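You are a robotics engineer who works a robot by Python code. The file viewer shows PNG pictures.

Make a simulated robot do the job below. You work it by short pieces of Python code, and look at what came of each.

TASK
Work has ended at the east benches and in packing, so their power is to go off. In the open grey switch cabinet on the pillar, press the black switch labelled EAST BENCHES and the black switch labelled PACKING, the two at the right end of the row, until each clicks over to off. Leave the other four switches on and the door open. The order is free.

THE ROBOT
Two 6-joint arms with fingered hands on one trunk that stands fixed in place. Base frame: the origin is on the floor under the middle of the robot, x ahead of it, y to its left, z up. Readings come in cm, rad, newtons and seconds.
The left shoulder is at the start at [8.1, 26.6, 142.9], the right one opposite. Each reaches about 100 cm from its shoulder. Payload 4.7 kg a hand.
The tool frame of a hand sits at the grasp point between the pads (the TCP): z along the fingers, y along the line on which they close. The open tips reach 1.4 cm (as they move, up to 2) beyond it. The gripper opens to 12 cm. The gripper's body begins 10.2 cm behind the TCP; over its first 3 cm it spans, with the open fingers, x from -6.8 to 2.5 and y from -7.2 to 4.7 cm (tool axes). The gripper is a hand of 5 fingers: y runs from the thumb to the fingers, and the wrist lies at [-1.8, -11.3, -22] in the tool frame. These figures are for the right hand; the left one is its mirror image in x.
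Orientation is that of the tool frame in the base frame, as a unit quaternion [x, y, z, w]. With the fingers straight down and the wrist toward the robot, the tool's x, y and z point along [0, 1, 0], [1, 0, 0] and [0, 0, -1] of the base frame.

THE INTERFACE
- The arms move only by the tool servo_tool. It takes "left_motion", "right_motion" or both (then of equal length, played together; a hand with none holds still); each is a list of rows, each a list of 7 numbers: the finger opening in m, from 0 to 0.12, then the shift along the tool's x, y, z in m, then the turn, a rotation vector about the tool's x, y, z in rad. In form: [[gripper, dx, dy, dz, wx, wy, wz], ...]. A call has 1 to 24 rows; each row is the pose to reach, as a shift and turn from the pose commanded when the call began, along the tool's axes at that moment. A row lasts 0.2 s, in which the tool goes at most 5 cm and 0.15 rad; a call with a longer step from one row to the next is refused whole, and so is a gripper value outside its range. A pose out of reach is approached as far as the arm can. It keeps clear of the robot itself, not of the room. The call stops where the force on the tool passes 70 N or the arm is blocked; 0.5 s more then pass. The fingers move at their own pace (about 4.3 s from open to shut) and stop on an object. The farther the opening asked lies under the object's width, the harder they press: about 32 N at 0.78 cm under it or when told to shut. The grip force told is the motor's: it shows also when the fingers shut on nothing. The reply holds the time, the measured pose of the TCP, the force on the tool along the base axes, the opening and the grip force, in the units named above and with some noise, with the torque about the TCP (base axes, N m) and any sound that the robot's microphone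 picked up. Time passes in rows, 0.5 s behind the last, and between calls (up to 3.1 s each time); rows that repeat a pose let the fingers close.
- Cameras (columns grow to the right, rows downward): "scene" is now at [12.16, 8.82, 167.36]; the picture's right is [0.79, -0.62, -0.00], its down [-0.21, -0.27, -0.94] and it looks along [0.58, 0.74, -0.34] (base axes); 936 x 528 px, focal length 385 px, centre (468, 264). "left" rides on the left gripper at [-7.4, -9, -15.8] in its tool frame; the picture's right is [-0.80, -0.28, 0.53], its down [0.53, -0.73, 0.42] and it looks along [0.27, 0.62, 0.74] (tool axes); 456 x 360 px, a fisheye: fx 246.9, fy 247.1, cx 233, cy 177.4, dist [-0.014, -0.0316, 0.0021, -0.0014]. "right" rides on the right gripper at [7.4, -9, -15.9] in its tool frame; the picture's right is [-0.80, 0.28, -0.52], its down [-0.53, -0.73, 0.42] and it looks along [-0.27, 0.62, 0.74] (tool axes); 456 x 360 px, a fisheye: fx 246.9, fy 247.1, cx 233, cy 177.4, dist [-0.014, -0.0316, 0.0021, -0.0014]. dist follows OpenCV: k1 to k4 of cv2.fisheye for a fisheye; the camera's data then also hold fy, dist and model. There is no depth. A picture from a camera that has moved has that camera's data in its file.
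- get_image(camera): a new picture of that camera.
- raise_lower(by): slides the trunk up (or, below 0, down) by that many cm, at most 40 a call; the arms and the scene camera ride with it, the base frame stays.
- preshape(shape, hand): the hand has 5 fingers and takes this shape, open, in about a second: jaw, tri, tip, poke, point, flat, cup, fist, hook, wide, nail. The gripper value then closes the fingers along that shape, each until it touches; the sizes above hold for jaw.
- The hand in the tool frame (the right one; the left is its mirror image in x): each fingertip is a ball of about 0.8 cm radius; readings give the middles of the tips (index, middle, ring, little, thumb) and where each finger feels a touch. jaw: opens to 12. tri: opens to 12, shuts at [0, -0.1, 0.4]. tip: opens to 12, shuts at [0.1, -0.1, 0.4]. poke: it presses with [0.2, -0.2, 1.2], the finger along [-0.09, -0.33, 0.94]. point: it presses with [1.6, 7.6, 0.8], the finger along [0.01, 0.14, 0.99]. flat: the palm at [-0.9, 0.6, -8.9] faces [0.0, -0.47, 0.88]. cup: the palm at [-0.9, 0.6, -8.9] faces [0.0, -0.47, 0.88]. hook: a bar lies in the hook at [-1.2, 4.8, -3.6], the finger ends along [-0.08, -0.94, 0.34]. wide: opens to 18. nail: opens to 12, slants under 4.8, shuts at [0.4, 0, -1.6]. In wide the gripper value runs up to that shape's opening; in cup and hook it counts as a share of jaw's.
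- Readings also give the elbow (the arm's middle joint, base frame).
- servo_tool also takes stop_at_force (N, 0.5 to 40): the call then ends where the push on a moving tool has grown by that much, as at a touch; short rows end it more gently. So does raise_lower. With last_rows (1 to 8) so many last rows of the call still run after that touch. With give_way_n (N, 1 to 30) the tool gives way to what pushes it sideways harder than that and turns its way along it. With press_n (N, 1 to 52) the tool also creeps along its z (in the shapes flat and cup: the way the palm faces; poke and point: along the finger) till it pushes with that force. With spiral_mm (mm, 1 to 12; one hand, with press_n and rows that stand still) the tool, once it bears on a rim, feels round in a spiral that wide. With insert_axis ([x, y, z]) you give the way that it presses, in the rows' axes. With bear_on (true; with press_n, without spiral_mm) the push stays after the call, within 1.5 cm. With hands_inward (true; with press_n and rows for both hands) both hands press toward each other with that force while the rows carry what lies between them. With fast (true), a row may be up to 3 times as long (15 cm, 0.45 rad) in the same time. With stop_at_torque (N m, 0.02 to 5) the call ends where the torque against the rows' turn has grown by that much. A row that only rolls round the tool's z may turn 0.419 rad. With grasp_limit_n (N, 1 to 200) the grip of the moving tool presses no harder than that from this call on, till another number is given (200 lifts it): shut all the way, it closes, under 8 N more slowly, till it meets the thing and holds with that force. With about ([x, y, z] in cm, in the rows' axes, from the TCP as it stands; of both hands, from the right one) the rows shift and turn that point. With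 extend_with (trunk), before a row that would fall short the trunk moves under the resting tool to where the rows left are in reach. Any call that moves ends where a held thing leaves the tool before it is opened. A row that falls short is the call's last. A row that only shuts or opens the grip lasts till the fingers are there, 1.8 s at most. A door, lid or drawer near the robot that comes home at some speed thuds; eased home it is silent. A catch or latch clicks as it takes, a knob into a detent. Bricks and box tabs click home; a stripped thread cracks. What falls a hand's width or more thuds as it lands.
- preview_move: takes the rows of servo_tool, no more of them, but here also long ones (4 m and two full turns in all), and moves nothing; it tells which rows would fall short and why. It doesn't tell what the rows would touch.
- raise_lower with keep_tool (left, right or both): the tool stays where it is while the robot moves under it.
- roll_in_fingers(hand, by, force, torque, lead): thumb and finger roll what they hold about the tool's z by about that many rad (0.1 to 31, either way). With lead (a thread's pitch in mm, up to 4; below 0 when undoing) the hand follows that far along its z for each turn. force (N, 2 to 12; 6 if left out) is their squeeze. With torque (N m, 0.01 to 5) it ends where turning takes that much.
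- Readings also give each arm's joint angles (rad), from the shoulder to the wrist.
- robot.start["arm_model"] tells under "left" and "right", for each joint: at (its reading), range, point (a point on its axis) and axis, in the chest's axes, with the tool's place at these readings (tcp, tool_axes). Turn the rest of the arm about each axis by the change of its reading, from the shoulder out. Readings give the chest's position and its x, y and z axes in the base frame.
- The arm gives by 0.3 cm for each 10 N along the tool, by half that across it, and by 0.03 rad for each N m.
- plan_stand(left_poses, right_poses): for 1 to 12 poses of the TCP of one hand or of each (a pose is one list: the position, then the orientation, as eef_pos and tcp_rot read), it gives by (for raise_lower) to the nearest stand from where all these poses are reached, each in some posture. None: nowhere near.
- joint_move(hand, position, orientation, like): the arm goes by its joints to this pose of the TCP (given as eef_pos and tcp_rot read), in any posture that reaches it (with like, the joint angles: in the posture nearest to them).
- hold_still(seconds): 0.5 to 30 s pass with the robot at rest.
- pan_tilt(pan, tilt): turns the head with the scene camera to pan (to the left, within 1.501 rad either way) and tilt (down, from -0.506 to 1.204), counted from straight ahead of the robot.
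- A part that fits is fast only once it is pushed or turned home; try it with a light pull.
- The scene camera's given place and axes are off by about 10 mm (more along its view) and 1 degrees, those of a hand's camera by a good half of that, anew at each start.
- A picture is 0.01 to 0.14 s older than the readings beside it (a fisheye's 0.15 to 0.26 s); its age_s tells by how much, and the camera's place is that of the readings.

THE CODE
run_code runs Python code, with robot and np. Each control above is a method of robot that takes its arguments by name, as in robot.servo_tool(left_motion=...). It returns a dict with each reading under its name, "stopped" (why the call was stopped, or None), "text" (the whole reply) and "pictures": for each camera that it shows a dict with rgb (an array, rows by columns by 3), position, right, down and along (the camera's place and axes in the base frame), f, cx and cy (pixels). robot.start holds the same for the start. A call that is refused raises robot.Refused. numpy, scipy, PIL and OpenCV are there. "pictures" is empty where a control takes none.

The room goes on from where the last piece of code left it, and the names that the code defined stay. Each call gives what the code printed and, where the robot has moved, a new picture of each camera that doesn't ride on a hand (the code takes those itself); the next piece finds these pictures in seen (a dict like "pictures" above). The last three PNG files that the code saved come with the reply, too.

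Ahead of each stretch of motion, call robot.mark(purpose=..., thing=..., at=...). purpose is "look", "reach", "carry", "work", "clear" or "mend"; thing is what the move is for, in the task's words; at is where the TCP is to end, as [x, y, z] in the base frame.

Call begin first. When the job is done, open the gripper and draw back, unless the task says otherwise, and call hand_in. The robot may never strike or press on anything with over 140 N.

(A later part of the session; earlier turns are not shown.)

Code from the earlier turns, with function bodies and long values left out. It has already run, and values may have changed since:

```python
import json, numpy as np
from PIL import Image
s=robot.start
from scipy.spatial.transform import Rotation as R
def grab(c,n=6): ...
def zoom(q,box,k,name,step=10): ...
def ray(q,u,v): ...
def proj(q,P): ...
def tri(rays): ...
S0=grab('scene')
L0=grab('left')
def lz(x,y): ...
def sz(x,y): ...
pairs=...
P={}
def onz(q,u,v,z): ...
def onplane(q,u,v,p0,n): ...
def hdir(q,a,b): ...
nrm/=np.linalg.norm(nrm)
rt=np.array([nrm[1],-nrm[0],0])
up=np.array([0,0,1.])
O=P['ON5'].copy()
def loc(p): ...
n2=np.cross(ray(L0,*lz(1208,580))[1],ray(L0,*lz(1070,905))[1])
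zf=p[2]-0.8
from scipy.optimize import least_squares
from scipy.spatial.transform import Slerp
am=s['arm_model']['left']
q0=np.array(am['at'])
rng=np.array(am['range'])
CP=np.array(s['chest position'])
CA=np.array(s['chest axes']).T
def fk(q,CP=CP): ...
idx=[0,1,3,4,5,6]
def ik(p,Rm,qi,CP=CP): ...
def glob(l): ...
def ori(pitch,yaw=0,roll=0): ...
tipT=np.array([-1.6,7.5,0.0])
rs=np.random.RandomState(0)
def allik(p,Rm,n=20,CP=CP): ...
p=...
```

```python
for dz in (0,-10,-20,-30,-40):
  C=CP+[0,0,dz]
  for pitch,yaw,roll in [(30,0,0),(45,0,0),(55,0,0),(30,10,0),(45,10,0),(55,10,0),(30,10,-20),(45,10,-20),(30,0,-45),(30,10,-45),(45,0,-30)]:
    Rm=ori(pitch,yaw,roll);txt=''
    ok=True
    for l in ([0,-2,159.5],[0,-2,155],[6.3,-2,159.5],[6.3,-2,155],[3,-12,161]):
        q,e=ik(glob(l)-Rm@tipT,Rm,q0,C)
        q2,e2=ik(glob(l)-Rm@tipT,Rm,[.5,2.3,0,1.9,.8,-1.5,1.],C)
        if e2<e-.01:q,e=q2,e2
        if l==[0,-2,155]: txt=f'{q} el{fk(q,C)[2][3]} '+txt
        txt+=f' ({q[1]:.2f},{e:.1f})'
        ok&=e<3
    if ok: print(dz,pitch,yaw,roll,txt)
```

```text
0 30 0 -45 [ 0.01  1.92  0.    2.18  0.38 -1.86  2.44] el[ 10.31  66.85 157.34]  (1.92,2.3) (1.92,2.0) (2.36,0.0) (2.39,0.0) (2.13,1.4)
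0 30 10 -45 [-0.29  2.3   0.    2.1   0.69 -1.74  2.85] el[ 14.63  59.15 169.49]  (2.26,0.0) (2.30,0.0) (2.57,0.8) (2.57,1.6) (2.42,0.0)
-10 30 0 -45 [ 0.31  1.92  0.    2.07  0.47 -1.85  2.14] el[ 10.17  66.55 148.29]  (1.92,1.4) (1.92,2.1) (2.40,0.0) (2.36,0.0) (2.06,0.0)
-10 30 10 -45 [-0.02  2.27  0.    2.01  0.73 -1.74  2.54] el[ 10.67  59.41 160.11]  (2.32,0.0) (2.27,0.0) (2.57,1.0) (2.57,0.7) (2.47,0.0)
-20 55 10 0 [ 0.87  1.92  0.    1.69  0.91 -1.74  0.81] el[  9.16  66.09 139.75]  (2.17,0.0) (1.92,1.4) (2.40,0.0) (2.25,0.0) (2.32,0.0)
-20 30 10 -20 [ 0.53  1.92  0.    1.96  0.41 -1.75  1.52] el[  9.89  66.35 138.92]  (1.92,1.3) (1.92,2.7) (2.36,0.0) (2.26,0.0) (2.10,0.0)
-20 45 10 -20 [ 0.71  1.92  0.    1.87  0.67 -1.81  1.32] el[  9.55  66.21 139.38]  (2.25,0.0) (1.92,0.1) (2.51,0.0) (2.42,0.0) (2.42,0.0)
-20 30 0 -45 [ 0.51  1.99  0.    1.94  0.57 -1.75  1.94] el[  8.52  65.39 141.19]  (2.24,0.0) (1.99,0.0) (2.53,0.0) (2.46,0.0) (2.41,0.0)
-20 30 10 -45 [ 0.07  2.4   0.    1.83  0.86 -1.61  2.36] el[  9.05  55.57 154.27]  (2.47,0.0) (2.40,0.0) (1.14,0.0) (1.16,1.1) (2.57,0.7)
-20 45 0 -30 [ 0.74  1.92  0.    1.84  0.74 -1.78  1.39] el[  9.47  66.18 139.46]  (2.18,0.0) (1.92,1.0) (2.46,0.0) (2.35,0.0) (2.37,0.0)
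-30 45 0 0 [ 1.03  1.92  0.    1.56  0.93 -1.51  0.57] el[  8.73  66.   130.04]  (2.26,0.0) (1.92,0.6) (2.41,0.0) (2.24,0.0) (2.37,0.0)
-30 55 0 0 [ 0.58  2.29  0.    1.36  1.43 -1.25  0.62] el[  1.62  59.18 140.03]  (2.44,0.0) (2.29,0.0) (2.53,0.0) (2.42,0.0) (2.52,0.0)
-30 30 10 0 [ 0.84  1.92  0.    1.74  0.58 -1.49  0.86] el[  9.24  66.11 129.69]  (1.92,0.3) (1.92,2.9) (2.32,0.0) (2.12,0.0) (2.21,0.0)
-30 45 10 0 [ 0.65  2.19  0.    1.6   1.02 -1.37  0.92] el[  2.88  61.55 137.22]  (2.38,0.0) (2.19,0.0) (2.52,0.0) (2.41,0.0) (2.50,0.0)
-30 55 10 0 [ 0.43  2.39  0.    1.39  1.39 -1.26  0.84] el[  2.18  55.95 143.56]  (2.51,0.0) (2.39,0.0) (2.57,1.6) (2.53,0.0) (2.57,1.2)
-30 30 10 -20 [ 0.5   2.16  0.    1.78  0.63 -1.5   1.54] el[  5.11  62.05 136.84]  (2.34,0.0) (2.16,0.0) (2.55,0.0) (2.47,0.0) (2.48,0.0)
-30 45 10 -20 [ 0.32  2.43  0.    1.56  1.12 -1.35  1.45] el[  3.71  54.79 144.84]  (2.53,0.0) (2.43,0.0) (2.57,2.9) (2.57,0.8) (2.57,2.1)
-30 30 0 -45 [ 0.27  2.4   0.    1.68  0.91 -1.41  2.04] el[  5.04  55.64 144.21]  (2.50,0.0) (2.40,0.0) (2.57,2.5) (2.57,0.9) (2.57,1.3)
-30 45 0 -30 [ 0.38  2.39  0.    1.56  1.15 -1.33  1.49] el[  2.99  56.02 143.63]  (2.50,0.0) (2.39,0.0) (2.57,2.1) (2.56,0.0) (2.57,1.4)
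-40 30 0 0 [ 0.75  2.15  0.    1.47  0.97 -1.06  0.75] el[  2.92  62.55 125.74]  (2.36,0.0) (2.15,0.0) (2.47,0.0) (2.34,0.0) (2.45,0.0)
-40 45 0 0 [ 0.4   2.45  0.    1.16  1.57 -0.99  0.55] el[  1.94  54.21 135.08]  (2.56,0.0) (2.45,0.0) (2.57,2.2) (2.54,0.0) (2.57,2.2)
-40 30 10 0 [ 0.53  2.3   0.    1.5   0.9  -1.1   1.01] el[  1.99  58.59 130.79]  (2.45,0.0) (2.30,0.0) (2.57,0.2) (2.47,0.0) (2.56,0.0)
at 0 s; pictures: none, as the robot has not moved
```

```python
for dz in (-15,-20,-25,-30):
  C=CP+[0,0,dz]
  for pitch in (50,55,60,65,70):
   for yaw in (0,6,12):
    txt='';ok=True
    for l,dy in (([0,-2,159.5],0),([0,-2,155],0),([6.3,-2,159.5],-10),([6.3,-2,155],-10),([6.3,-12,161],-10)):
        Rm=ori(pitch,yaw+dy,0)
        q,e=ik(glob(l)-Rm@tipT,Rm,[.5,2.4,0,1.5,1.4,-1.3,.7],C)
        if l==[0,-2,155]: txt=f'{q} el{fk(q,C)[2][3]} '+txt
        txt+=f' ({q[1]:.2f},{e:.1f})'
        ok&=e<.5
    if ok: print(dz,pitch,yaw,txt)
# what lies under the right hand
R0=grab('right',3)
for z in (150,130,110,90,0): print(z,proj(R0,[70.8,6.6,z])*2,proj(L0,[38,45.4,z])*2)
```

```text
-15 70 12 [ 0.64  2.09  0.    1.59  1.24 -1.66  0.91] el[  5.43  63.65 149.37]  (2.31,0.0) (2.09,0.0) (2.36,0.0) (2.19,0.0) (2.37,0.0)
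-20 60 12 [ 0.7   2.09  0.    1.64  1.11 -1.61  0.91] el[  5.13  63.75 144.16]  (2.32,0.0) (2.09,0.0) (2.36,0.0) (2.18,0.0) (2.39,0.0)
-20 65 0 [ 0.97  1.92  0.    1.51  1.12 -1.73  0.57] el[  8.88  66.03 139.95]  (2.27,0.0) (1.92,0.2) (2.32,0.0) (2.10,0.0) (2.32,0.0)
-20 65 6 [ 0.69  2.12  0.    1.53  1.27 -1.55  0.77] el[  4.3   63.13 145.09]  (2.33,0.0) (2.12,0.0) (2.37,0.0) (2.20,0.0) (2.39,0.0)
-20 65 12 [ 0.52  2.24  0.    1.53  1.32 -1.49  0.91] el[  3.36  60.39 148.88]  (2.39,0.0) (2.24,0.0) (2.43,0.0) (2.29,0.0) (2.46,0.0)
-20 70 0 [ 0.61  2.19  0.    1.38  1.47 -1.47  0.6 ] el[  3.4   61.63 147.21]  (2.37,0.0) (2.19,0.0) (2.41,0.0) (2.26,0.0) (2.41,0.0)
-20 70 6 [ 0.51  2.26  0.    1.41  1.48 -1.45  0.73] el[  3.18  59.81 149.57]  (2.41,0.0) (2.26,0.0) (2.45,0.0) (2.31,0.0) (2.46,0.0)
-20 70 12 [ 0.4   2.33  0.    1.41  1.5  -1.44  0.85] el[  3.52  57.77 151.96]  (2.46,0.0) (2.33,0.0) (2.49,0.0) (2.38,0.0) (2.51,0.0)
-25 50 12 [ 0.73  2.08  0.    1.67  0.96 -1.55  0.91] el[  5.07  63.9  138.9 ]  (2.32,0.0) (2.08,0.0) (2.35,0.0) (2.16,0.0) (2.40,0.0)
-25 55 0 [ 1.01  1.92  0.    1.54  1.02 -1.63  0.56] el[  8.78  66.01 135.02]  (2.27,0.0) (1.92,0.4) (2.31,0.0) (2.05,0.0) (2.33,0.0)
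-25 55 6 [ 0.75  2.1   0.    1.57  1.13 -1.49  0.78] el[  4.22  63.46 139.52]  (2.33,0.0) (2.10,0.0) (2.37,0.0) (2.18,0.0) (2.40,0.0)
-25 55 12 [ 0.57  2.24  0.    1.57  1.18 -1.43  0.94] el[  2.82  60.41 143.75]  (2.40,0.0) (2.24,0.0) (2.43,0.0) (2.29,0.0) (2.47,0.0)
-25 60 0 [ 0.69  2.17  0.    1.44  1.34 -1.41  0.63] el[  2.95  62.1  141.43]  (2.36,0.0) (2.17,0.0) (2.40,0.0) (2.23,0.0) (2.42,0.0)
-25 60 6 [ 0.57  2.25  0.    1.46  1.35 -1.38  0.77] el[  2.4  60.  144.2]  (2.41,0.0) (2.25,0.0) (2.44,0.0) (2.30,0.0) (2.47,0.0)
-25 60 12 [ 0.45  2.33  0.    1.46  1.36 -1.37  0.9 ] el[  2.6   57.67 146.91]  (2.47,0.0) (2.33,0.0) (2.49,0.0) (2.37,0.0) (2.53,0.0)
-25 65 0 [ 0.52  2.29  0.    1.31  1.55 -1.34  0.58] el[  2.34  58.88 145.54]  (2.44,0.0) (2.29,0.0) (2.47,0.0) (2.34,0.0) (2.49,0.0)
-25 65 6 [ 0.44  2.35  0.    1.34  1.53 -1.34  0.7 ] el[  2.62  57.22 147.39]  (2.48,0.0) (2.35,0.0) (2.51,0.0) (2.39,0.0) (2.53,0.0)
-25 65 12 [ 0.35  2.41  0.    1.35  1.53 -1.35  0.82] el[  3.33  55.32 149.32]  (2.52,0.0) (2.41,0.0) (2.55,0.0) (2.44,0.0) (2.57,0.5)
-25 70 0 [ 0.37  2.38  0.    1.17  1.74 -1.32  0.48] el[  3.38  56.19 148.53]  (2.50,0.0) (2.38,0.0) (2.53,0.0) (2.42,0.0) (2.54,0.0)
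-30 50 0 [ 0.75  2.15  0.    1.47  1.21 -1.32  0.66] el[  2.85  62.5  135.81]  (2.36,0.0) (2.15,0.0) (2.39,0.0) (2.21,0.0) (2.42,0.0)
-30 50 6 [ 0.61  2.25  0.    1.49  1.21 -1.3   0.81] el[  2.    60.19 138.86]  (2.41,0.0) (2.25,0.0) (2.44,0.0) (2.29,0.0) (2.48,0.0)
-30 50 12 [ 0.48  2.34  0.    1.5   1.21 -1.3   0.94] el[  2.06  57.68 141.81]  (2.47,0.0) (2.34,0.0) (2.49,0.0) (2.37,0.0) (2.54,0.0)
-30 55 0 [ 0.58  2.29  0.    1.36  1.43 -1.25  0.62] el[  1.62  59.18 140.03]  (2.44,0.0) (2.29,0.0) (2.46,0.0) (2.33,0.0) (2.49,0.0)
-30 55 6 [ 0.49  2.35  0.    1.38  1.4  -1.25  0.75] el[  1.79  57.33 142.12]  (2.48,0.0) (2.35,0.0) (2.50,0.0) (2.38,0.0) (2.54,0.0)
-30 60 0 [ 0.44  2.38  0.    1.23  1.62 -1.22  0.54] el[  2.12  56.39 143.14]  (2.50,0.0) (2.38,0.0) (2.52,0.0) (2.41,0.0) (2.55,0.0)
150 [321.52 526.63] [608.14 523.32]
130 [274.91 546.25] [655.38 544.34]
110 [251.89 555.58] [678.68 554.35]
90 [238.26 560.99] [692.47 560.16]
0 [212.92 570.8 ] [718.05 570.71]
at 0 s; pictures: none, as the robot has not moved
```

```python
R6=ori(60,0);R5=ori(60,5)
pre=glob([6.2,-9,160])-R6@tipT
robot.mark(purpose='reach',thing='black switch labelled PACKING',at=[float(x) for x in glob([6.2,-2,159.5])-R6@tipT])
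r=robot.preshape(shape='point',hand='left');print(r['text'])
r=robot.raise_lower(by=-25);print(r['text'])
S1=grab('scene');L1=grab('left')
zoom(S1,(200,0,540,200),4,'a.png',20)
zoom(L1,(0,0,456,360),2,'b.png',50)
print({k:v for k,v in S1.items() if k!='rgb'})
```

```text
time_s: 1.6
left_eef_pos: [38.02, 45.49, 170.85]
left_tcp_rot: [0.707, 0.707, -0.001, -0.001]
left_wrist_force: [-0.6, -0.2, -0.2]
left_torque: [0.03, -0.04, -0.01]
left_opening: 0.01
left_finger_force: 0.1
left_shape: point
left_fingertips: [[-1.56, 7.27, 0.2], [1.11, -0.94, -6.47], [2.99, -1.29, -7.03], [4.54, -1.16, -7.21], [-2.27, 3.81, -3.22]]
left_joint angles: [0.504, 2.557, 0.0, 1.625, 2.492, -1.368, 0.178]
left_elbow: [-2.41, 50.63, 176.81]
right_eef_pos: [70.74, 6.58, 170.89]
right_tcp_rot: [0.707, 0.707, -0.001, 0.0]
right_wrist_force: [0.7, 0.8, 0.2]
right_torque: [0.01, 0.0, -0.01]
right_opening: 11.97
right_finger_force: 0.1
right_shape: jaw
right_fingertips: [[0.71, 6.77, 0.43], [-1.27, 6.82, 0.49], [-3.35, 6.87, 0.08], [-5.04, 6.74, -2.19], [-0.01, -6.88, 0.26]]
right_joint angles: [2.204, 0.099, 0.0, 0.426, 0.239, -1.904, 0.471]
right_elbow: [40.61, -9.45, 169.57]
trunk travel left (down, up): [-90.3, 3.7]
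chest position: [0.5, 0.38, 142.62]
chest axes: [[1.0, 0.0, -0.003], [0.0, 1.0, -0.0023], [0.003, 0.0023, 1.0]]
head pan, tilt: [0.904, 0.342]
time_s: 5.2
left_eef_pos: [37.79, 45.43, 146.0]
left_tcp_rot: [0.707, 0.707, -0.001, -0.001]
left_wrist_force: [-0.7, -0.9, 0.4]
left_torque: [-0.03, -0.03, -0.01]
left_opening: 0.01
left_finger_force: 0.1
left_shape: point
left_fingertips: [[-1.61, 7.05, 0.32], [1.09, -0.92, -6.83], [3.04, -1.15, -7.52], [4.39, -1.22, -8.08], [-2.04, 3.66, -3.16]]
left_joint angles: [0.501, 2.56, 0.0, 1.62, 2.496, -1.368, 0.175]
left_elbow: [-1.98, 50.6, 151.95]
right_eef_pos: [70.62, 6.53, 145.96]
right_tcp_rot: [0.707, 0.707, -0.001, 0.0]
right_wrist_force: [0.0, 0.6, 0.4]
right_torque: [-0.02, 0.0, 0.01]
right_opening: 12.0
right_finger_force: 0.1
right_shape: jaw
right_fingertips: [[0.71, 6.77, 0.43], [-1.27, 6.82, 0.49], [-3.35, 6.87, 0.08], [-5.04, 6.74, -2.19], [-0.01, -6.88, 0.26]]
right_joint angles: [2.21, 0.099, 0.0, 0.412, 0.241, -1.897, 0.469]
right_elbow: [40.44, -9.46, 144.62]
trunk travel left (down, up): [-65.3, 28.7]
chest position: [0.28, 0.28, 117.64]
chest axes: [[1.0, 0.0, -0.0027], [0.0, 1.0, -0.0023], [0.0027, 0.0023, 1.0]]
head pan, tilt: [0.904, 0.342]
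{'position': array([ 12.03,   8.77, 142.37]), 'right': array([ 0.79, -0.62, -0.  ]), 'down': array([-0.21, -0.27, -0.94]), 'along': array([ 0.58,  0.74, -0.34]), 'f': 384.8, 'cx': 468.0, 'cy': 264.0, 'age_s': 0.023}
at 5 s; pictures: scene, a.png, b.png
```

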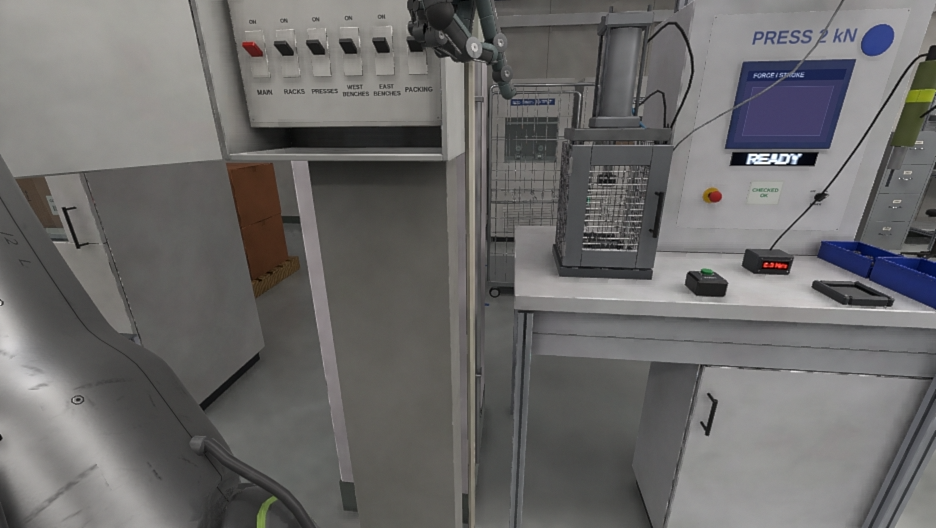

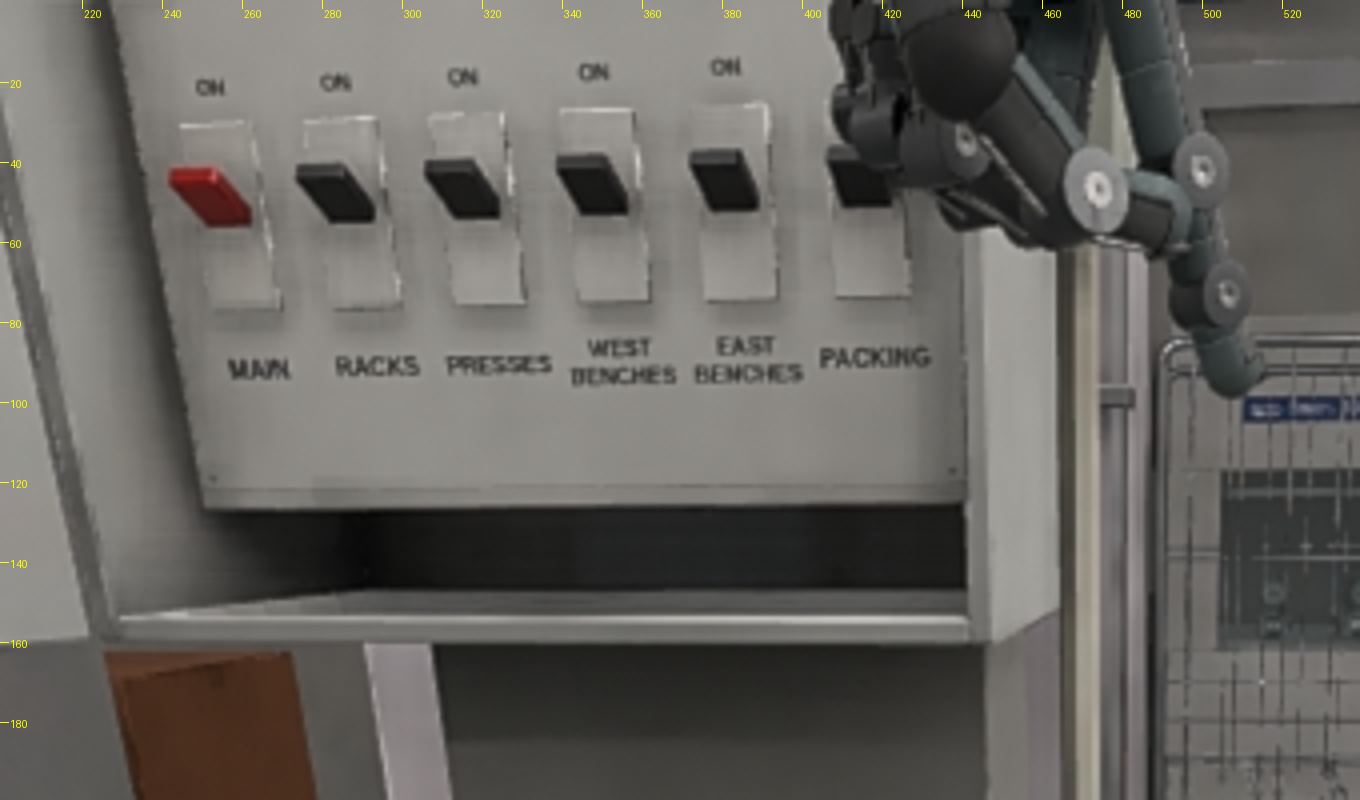

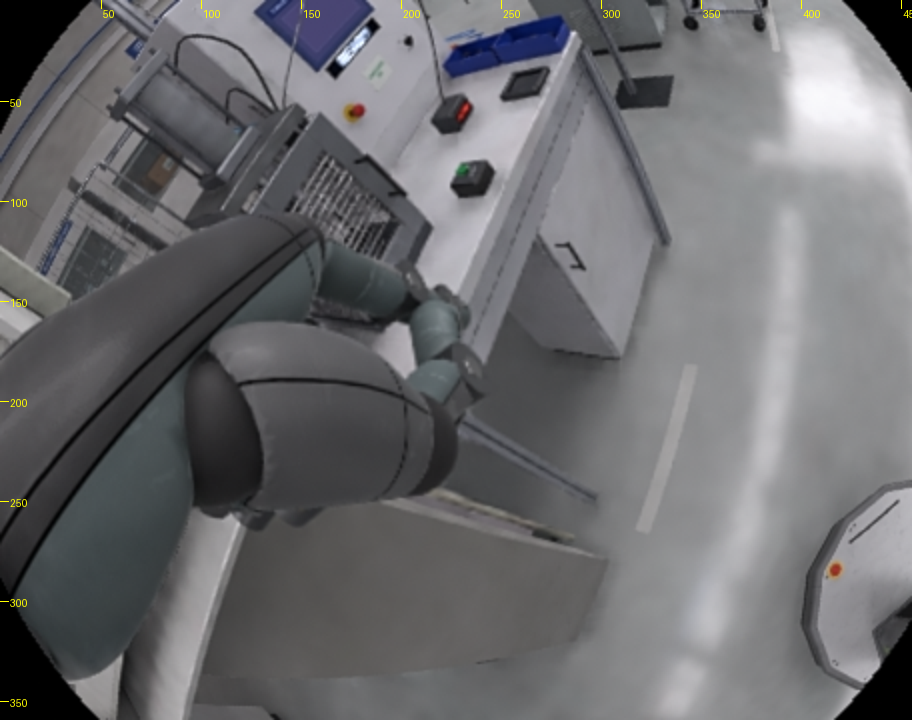

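```python
r1=r
def tips(r):
    Rm=R.from_quat(r['left_tcp_rot']).as_matrix();return np.array(r['left_eef_pos'])+np.array(r['left_fingertips'])@Rm.T
def zoomm(q,box,k,name,pts=(),circ=(),lines=(),step=10):
    from PIL import ImageDraw
    zoom(q,box,k,name,step);im=Image.open(name);d=ImageDraw.Draw(im)
    T=lambda P:tuple((proj(q,P)-box[:2]+.5)*k)
    for Pp in pts:
        x,y=T(Pp);d.line([(x-4,y),(x+4,y)],fill='red');d.line([(x,y-4),(x,y+4)],fill='red')
    for Pp in circ:
        v=Pp-q['position'];v/=np.linalg.norm(v);a=np.cross(v,[0,.1,1]);a/=np.linalg.norm(a);b=np.cross(v,a)
        d.line([T(Pp+.8*(a*np.cos(t)+b*np.sin(t))) for t in np.linspace(0,2*np.pi,30)],fill='lime')
    for a,b in lines: d.line([T(a),T(b)],fill='cyan')
    im.save(name)
zoomm(S0,(370,40,530,120),8,'a.png',circ=tips(s))
zoomm(S1,(330,0,530,110),8,'b.png',circ=tips(r1))
zoomm(L1,(150,100,270,240),8,'c.png',circ=tips(r1))
def s1z(x,y): return (x/4+200-.5,y/4-.5)
o1={'ON1':s1z(210,87),'ON2':s1z(335.5,82.5),'ON3':s1z(463,77),'ON4':s1z(593.5,72),'ON5':s1z(725.5,67),'RACKS':s1z(377,367),'PRESSES':s1z(498,365),'WEST':s1z(619,348),'WB':s1z(623,376)}
for k in o1:
    p,e=tri([ray(S0,*pairs[k][0]),ray(S1,*o1[k])]);print(k,loc(p),np.round(e,2))
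```

```text
ON1 [-24.48   0.56 160.59] [0.08 0.08]
ON2 [-18.35   0.57 160.64] [0.06 0.06]
ON3 [-12.14   0.48 160.69] [0.07 0.07]
ON4 [ -5.94   0.46 160.74] [0.07 0.07]
ON5 [  0.26   0.39 160.77] [0.1 0.1]
RACKS [-18.36   0.75 148.63] [0.09 0.09]
PRESSES [-12.12   0.65 148.66] [0.09 0.09]
WEST [ -5.86   0.27 149.32] [0.08 0.08]
WB [ -5.85   0.44 148.1 ] [0.07 0.07]
at 5 s; pictures: a.png, b.png, c.png
```

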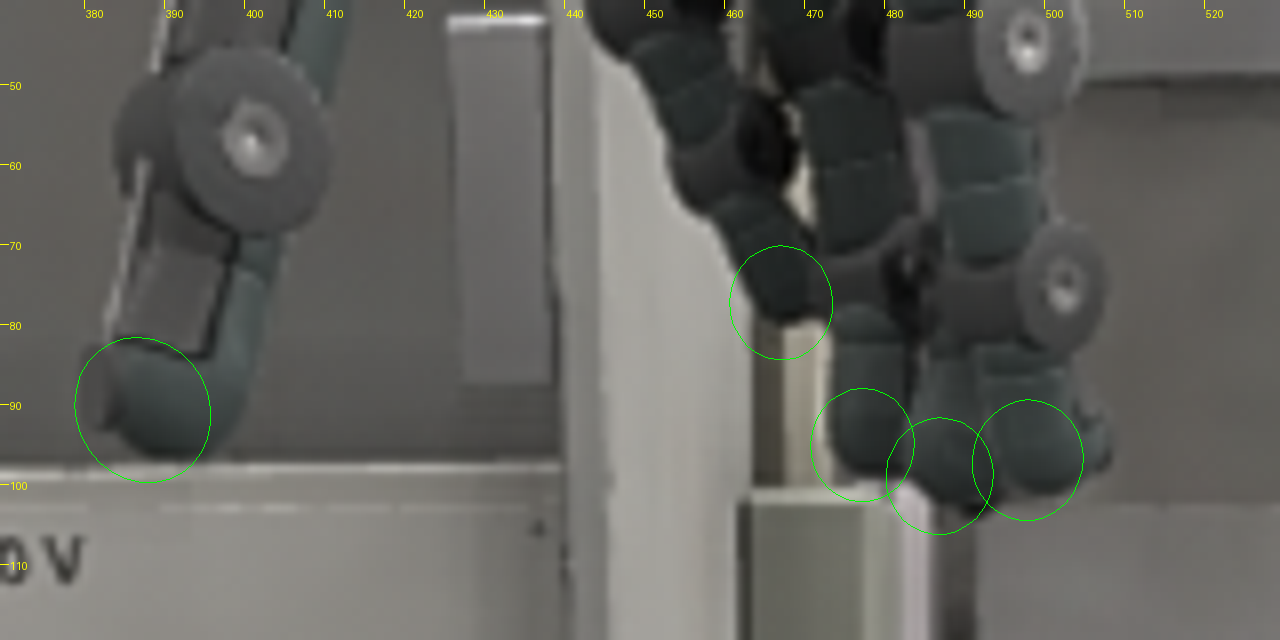

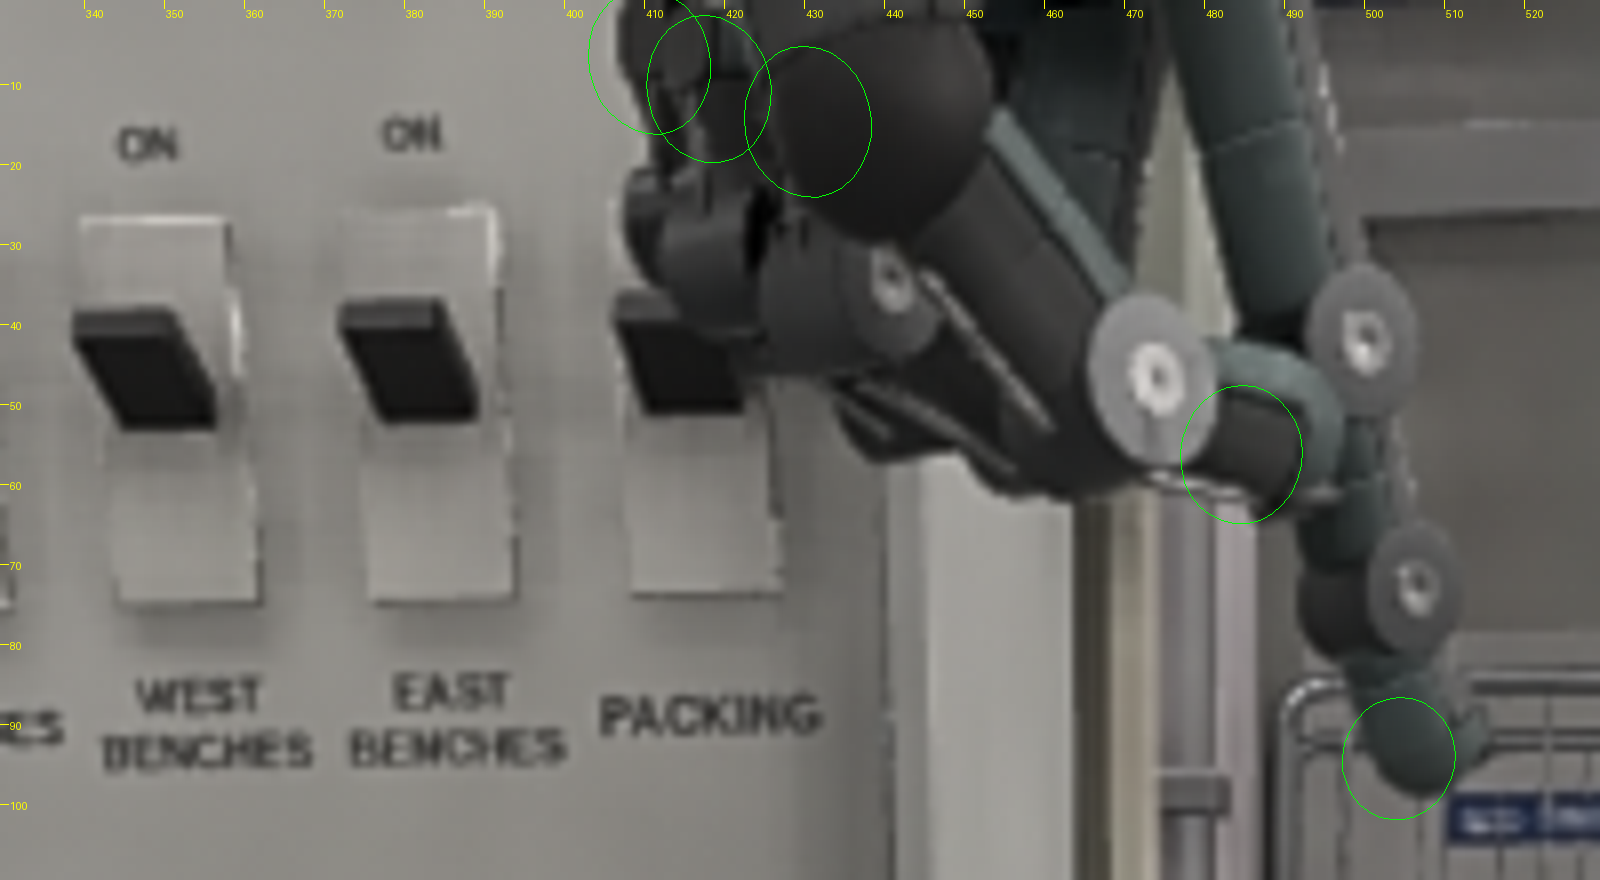

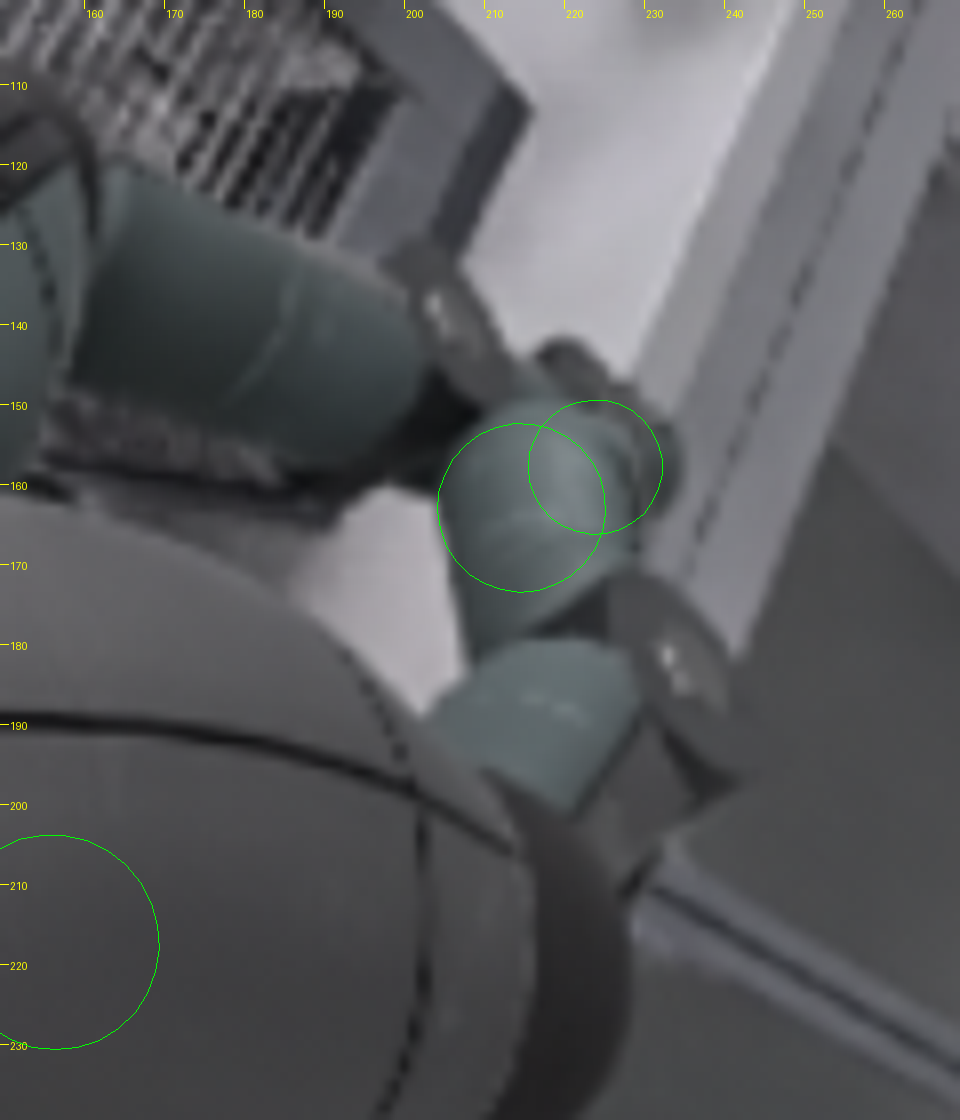

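```python
C1=np.array(r1['chest position'])
tipT=np.array([-1.6,7.15,0.25])
cmdP=np.array(r1['left_eef_pos']);cmdR=R.from_quat(r1['left_tcp_rot']).as_matrix()
def rows_of(poses,g=0.0):
    return [[g]+[float(x) for x in np.r_[cmdR.T@(p-cmdP)/100,R.from_matrix(cmdR.T@Rm).as_rotvec()]] for p,Rm in poses]
def bez(pts,t):
    pts=[np.array(p,float) for p in pts]
    while len(pts)>1: pts=[(1-t)*a+t*b for a,b in zip(pts,pts[1:])]
    return pts[0]
def path(ctrl,Rend,n,ease=True):
    l0=loc(cmdP+cmdR@tipT);sl=Slerp([0,1],R.from_matrix([cmdR,Rend]));out=[]
    for i in range(1,n+1):
        t=i/n
        if ease:t=.5-.5*np.cos(np.pi*t)
        Rm=sl(t).as_matrix();out.append((glob(bez([l0]+ctrl,t))-Rm@tipT,Rm))
    return out
def check(poses,q):
    for p,Rm in poses:
        q,e=ik(p,Rm,q,C1);print(loc(p+Rm@tipT),q,round(e,2),fk(q,C1)[2][3])
print(loc(cmdP+cmdR@tipT))
poses=path([[7,-19,153],[6.0,-8,160]],ori(60,0),18)
check(poses,r1['left_joint angles'])
print(robot.preview_move(left_motion=rows_of(poses))['text'])
```

```text
[ 23.17 -29.67 145.73]
[ 22.92 -29.51 145.84] [ 0.49  2.55  0.    1.61  2.49 -1.37  0.17] 0.0 [ -1.92  50.74 151.88]
[ 22.21 -29.03 146.17] [ 0.51  2.54  0.    1.6   2.46 -1.38  0.19] 0.0 [ -2.1   51.19 151.5 ]
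[ 21.07 -28.24 146.7 ] [ 0.53  2.52  0.    1.6   2.41 -1.39  0.21] 0.0 [ -2.35  51.87 150.92]
[ 19.59 -27.17 147.43] [ 0.56  2.5   0.    1.59  2.35 -1.41  0.24] 0.0 [ -2.62  52.68 150.2 ]
[ 17.88 -25.85 148.32] [ 0.59  2.48  0.    1.58  2.29 -1.44  0.27] 0.0 [ -2.86  53.52 149.43]
[ 16.03 -24.32 149.35] [ 0.62  2.46  0.    1.56  2.21 -1.45  0.31] 0.0 [ -3.02  54.3  148.69]
[ 14.17 -22.62 150.48] [ 0.65  2.44  0.    1.55  2.13 -1.47  0.34] 0.0 [ -3.09  54.93 148.08]
[ 12.4  -20.8  151.69] [ 0.66  2.42  0.    1.53  2.05 -1.47  0.38] 0.0 [ -3.08  55.38 147.65]
[ 10.79 -18.92 152.93] [ 0.67  2.42  0.    1.52  1.98 -1.46  0.41] 0.0 [ -2.97  55.63 147.45]
[  9.42 -17.03 154.17] [ 0.66  2.41  0.    1.5   1.91 -1.44  0.45] 0.0 [ -2.79  55.68 147.47]
[  8.3  -15.2  155.36] [ 0.64  2.42  0.    1.49  1.85 -1.42  0.49] 0.0 [ -2.52  55.53 147.71]
[  7.45 -13.48 156.48] [ 0.61  2.43  0.    1.47  1.79 -1.38  0.54] 0.0 [ -2.16  55.22 148.13]
[  6.84 -11.92 157.49] [ 0.58  2.44  0.    1.46  1.75 -1.35  0.59] 0.0 [ -1.74  54.78 148.67]
[  6.44 -10.57 158.36] [ 0.54  2.45  0.    1.44  1.72 -1.32  0.63] 0.0 [ -1.27  54.28 149.26]
[  6.2   -9.47 159.06] [ 0.51  2.46  0.    1.43  1.69 -1.29  0.67] 0.0 [ -0.81  53.79 149.81]
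[  6.07  -8.66 159.58] [ 0.48  2.47  0.    1.42  1.67 -1.27  0.7 ] 0.0 [ -0.41  53.38 150.25]
[  6.02  -8.17 159.89] [ 0.46  2.48  0.    1.41  1.66 -1.25  0.72] 0.0 [ -0.13  53.11 150.54]
[  6.  -8. 160.] [ 0.45  2.48  0.    1.41  1.66 -1.25  0.73] 0.0 [ -0.04  53.01 150.64]
every row is in reach
left fingertips at the last pose, as now bent (base frame): [[47.6, 71.2, 159.9], [38.4, 65.5, 162.0], [36.6, 66.5, 162.5], [35.4, 67.2, 162.9], [44.7, 67.5, 161.2]]
at 5 s; pictures: scene
```

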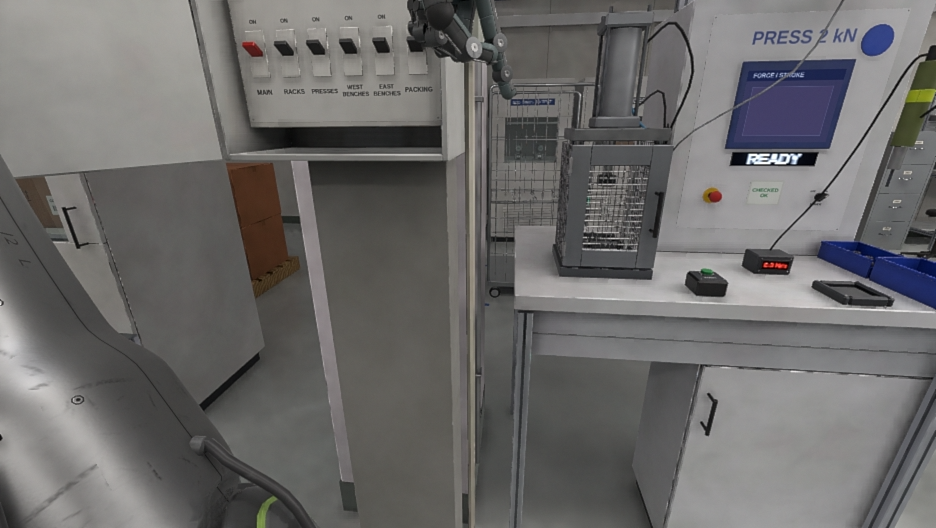

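```python
poses=path([[7,-19,153],[6.2,-7,159]],ori(60,2),16)
r2=robot.servo_tool(left_motion=rows_of(poses));print(r2['text'])
cmdP,cmdR=poses[-1]
print(cmdP,[loc(t) for t in tips(r2)])
S2=grab('scene');L2=grab('left')
zoomm(S2,(320,0,480,110),8,'a.png',circ=tips(r2)[:1])
zoomm(L2,(0,0,456,360),3,'b.png',circ=tips(r2)[:1],pts=list(P.values()),step=20)
```

```text
time_s: 9.4
left_eef_pos: [43.19, 68.21, 155.54]
left_tcp_rot: [0.347, 0.902, 0.241, 0.093]
left_wrist_force: [0.2, 0.2, -0.7]
left_torque: [0.03, 0.01, 0.01]
left_opening: 0.01
left_finger_force: 0.1
left_shape: point
left_fingertips: [[-1.61, 7.05, 0.32], [1.09, -0.92, -6.83], [3.04, -1.15, -7.52], [4.39, -1.22, -8.08], [-2.04, 3.66, -3.16]]
left_joint angles: [0.449, 2.482, 0.0, 1.45, 1.62, -1.262, 0.791]
left_elbow: [0.14, 53.05, 150.85]
right_eef_pos: [70.67, 6.53, 145.93]
right_tcp_rot: [0.707, 0.707, -0.001, 0.0]
right_wrist_force: [0.1, -0.4, -0.2]
right_torque: [-0.03, 0.0, -0.04]
right_opening: 12.0
right_finger_force: 0.1
right_shape: jaw
right_fingertips: [[0.71, 6.77, 0.43], [-1.27, 6.82, 0.49], [-3.35, 6.87, 0.08], [-5.04, 6.74, -2.19], [-0.01, -6.88, 0.26]]
right_joint angles: [2.206, 0.099, 0.0, 0.422, 0.239, -1.902, 0.471]
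right_elbow: [40.56, -9.32, 144.79]
left joints allow a turn about the tool's z of: [1.396, -0.175]
trunk travel left (down, up): [-65.3, 28.7]
chest position: [0.32, 0.3, 117.66]
chest axes: [[1.0, 0.0, -0.0031], [0.0, 1.0, -0.0025], [0.0031, 0.0025, 1.0]]
head pan, tilt: [0.904, 0.342]
[ 43.05  68.3  155.64] [array([  6.39,  -7.02, 158.78]), array([  4.03, -17.57, 161.  ]), array([  2.1 , -18.18, 161.48]), array([  0.76, -18.56, 161.93]), array([  6.97, -11.67, 160.11])]
at 9 s; pictures: scene, a.png, b.png
```

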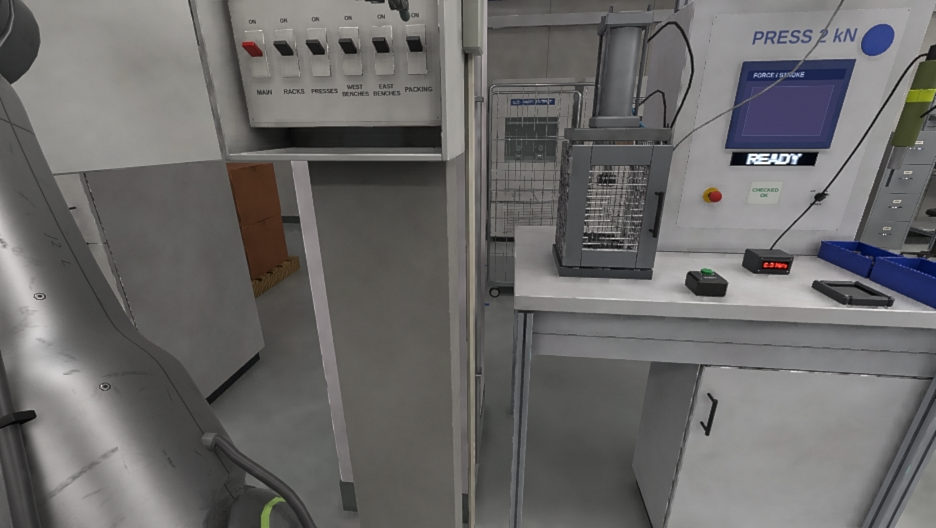

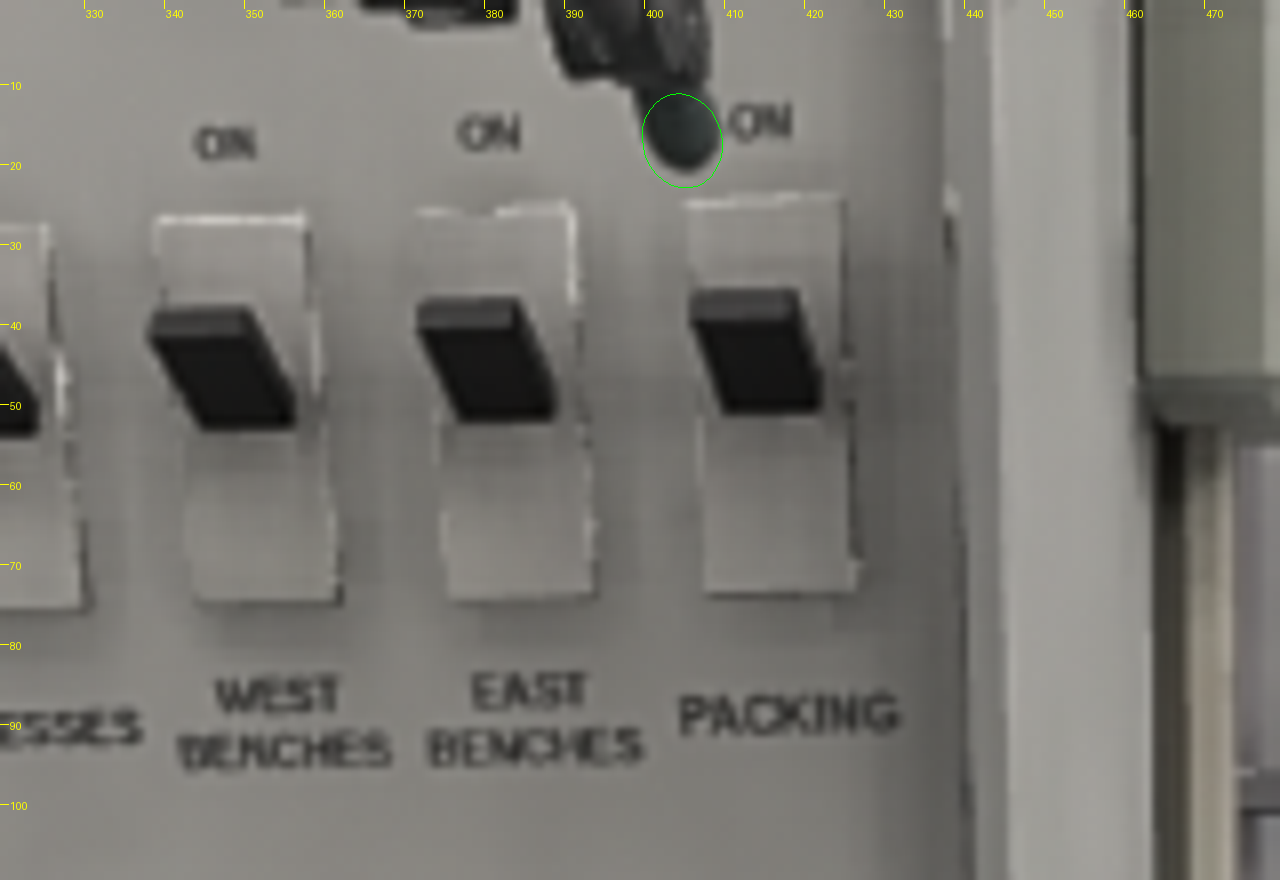

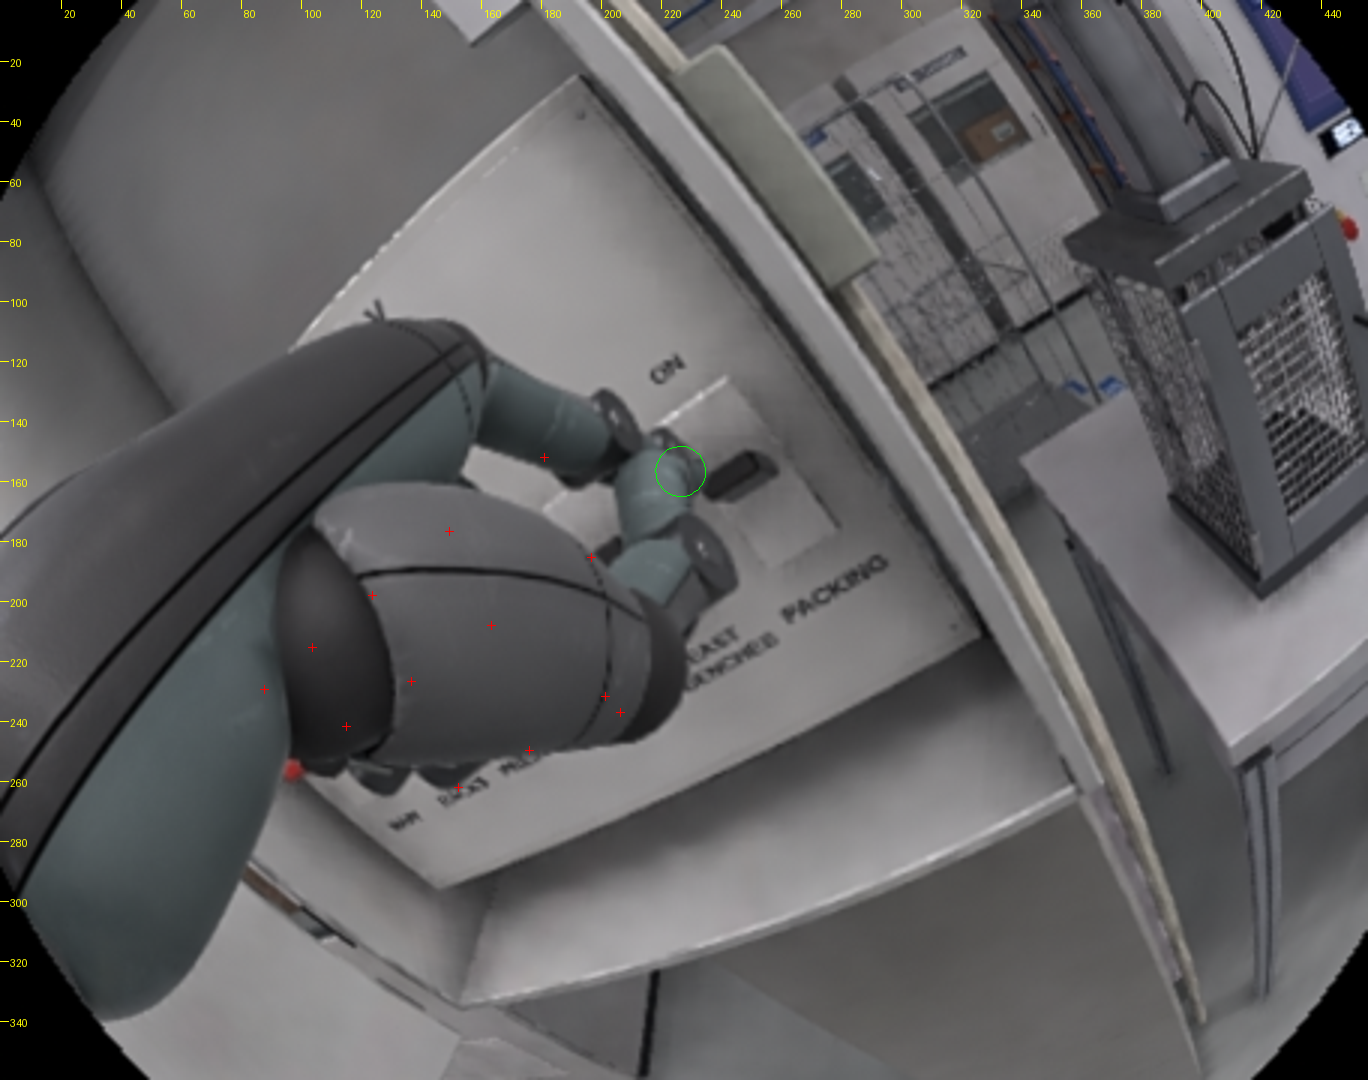

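```python
zoom(L2,(200,100,340,230),9,'a.png')
zoom(S2,(230,0,450,170),6,'b.png')
```

```text
at 9 s; pictures: a.png, b.png
```

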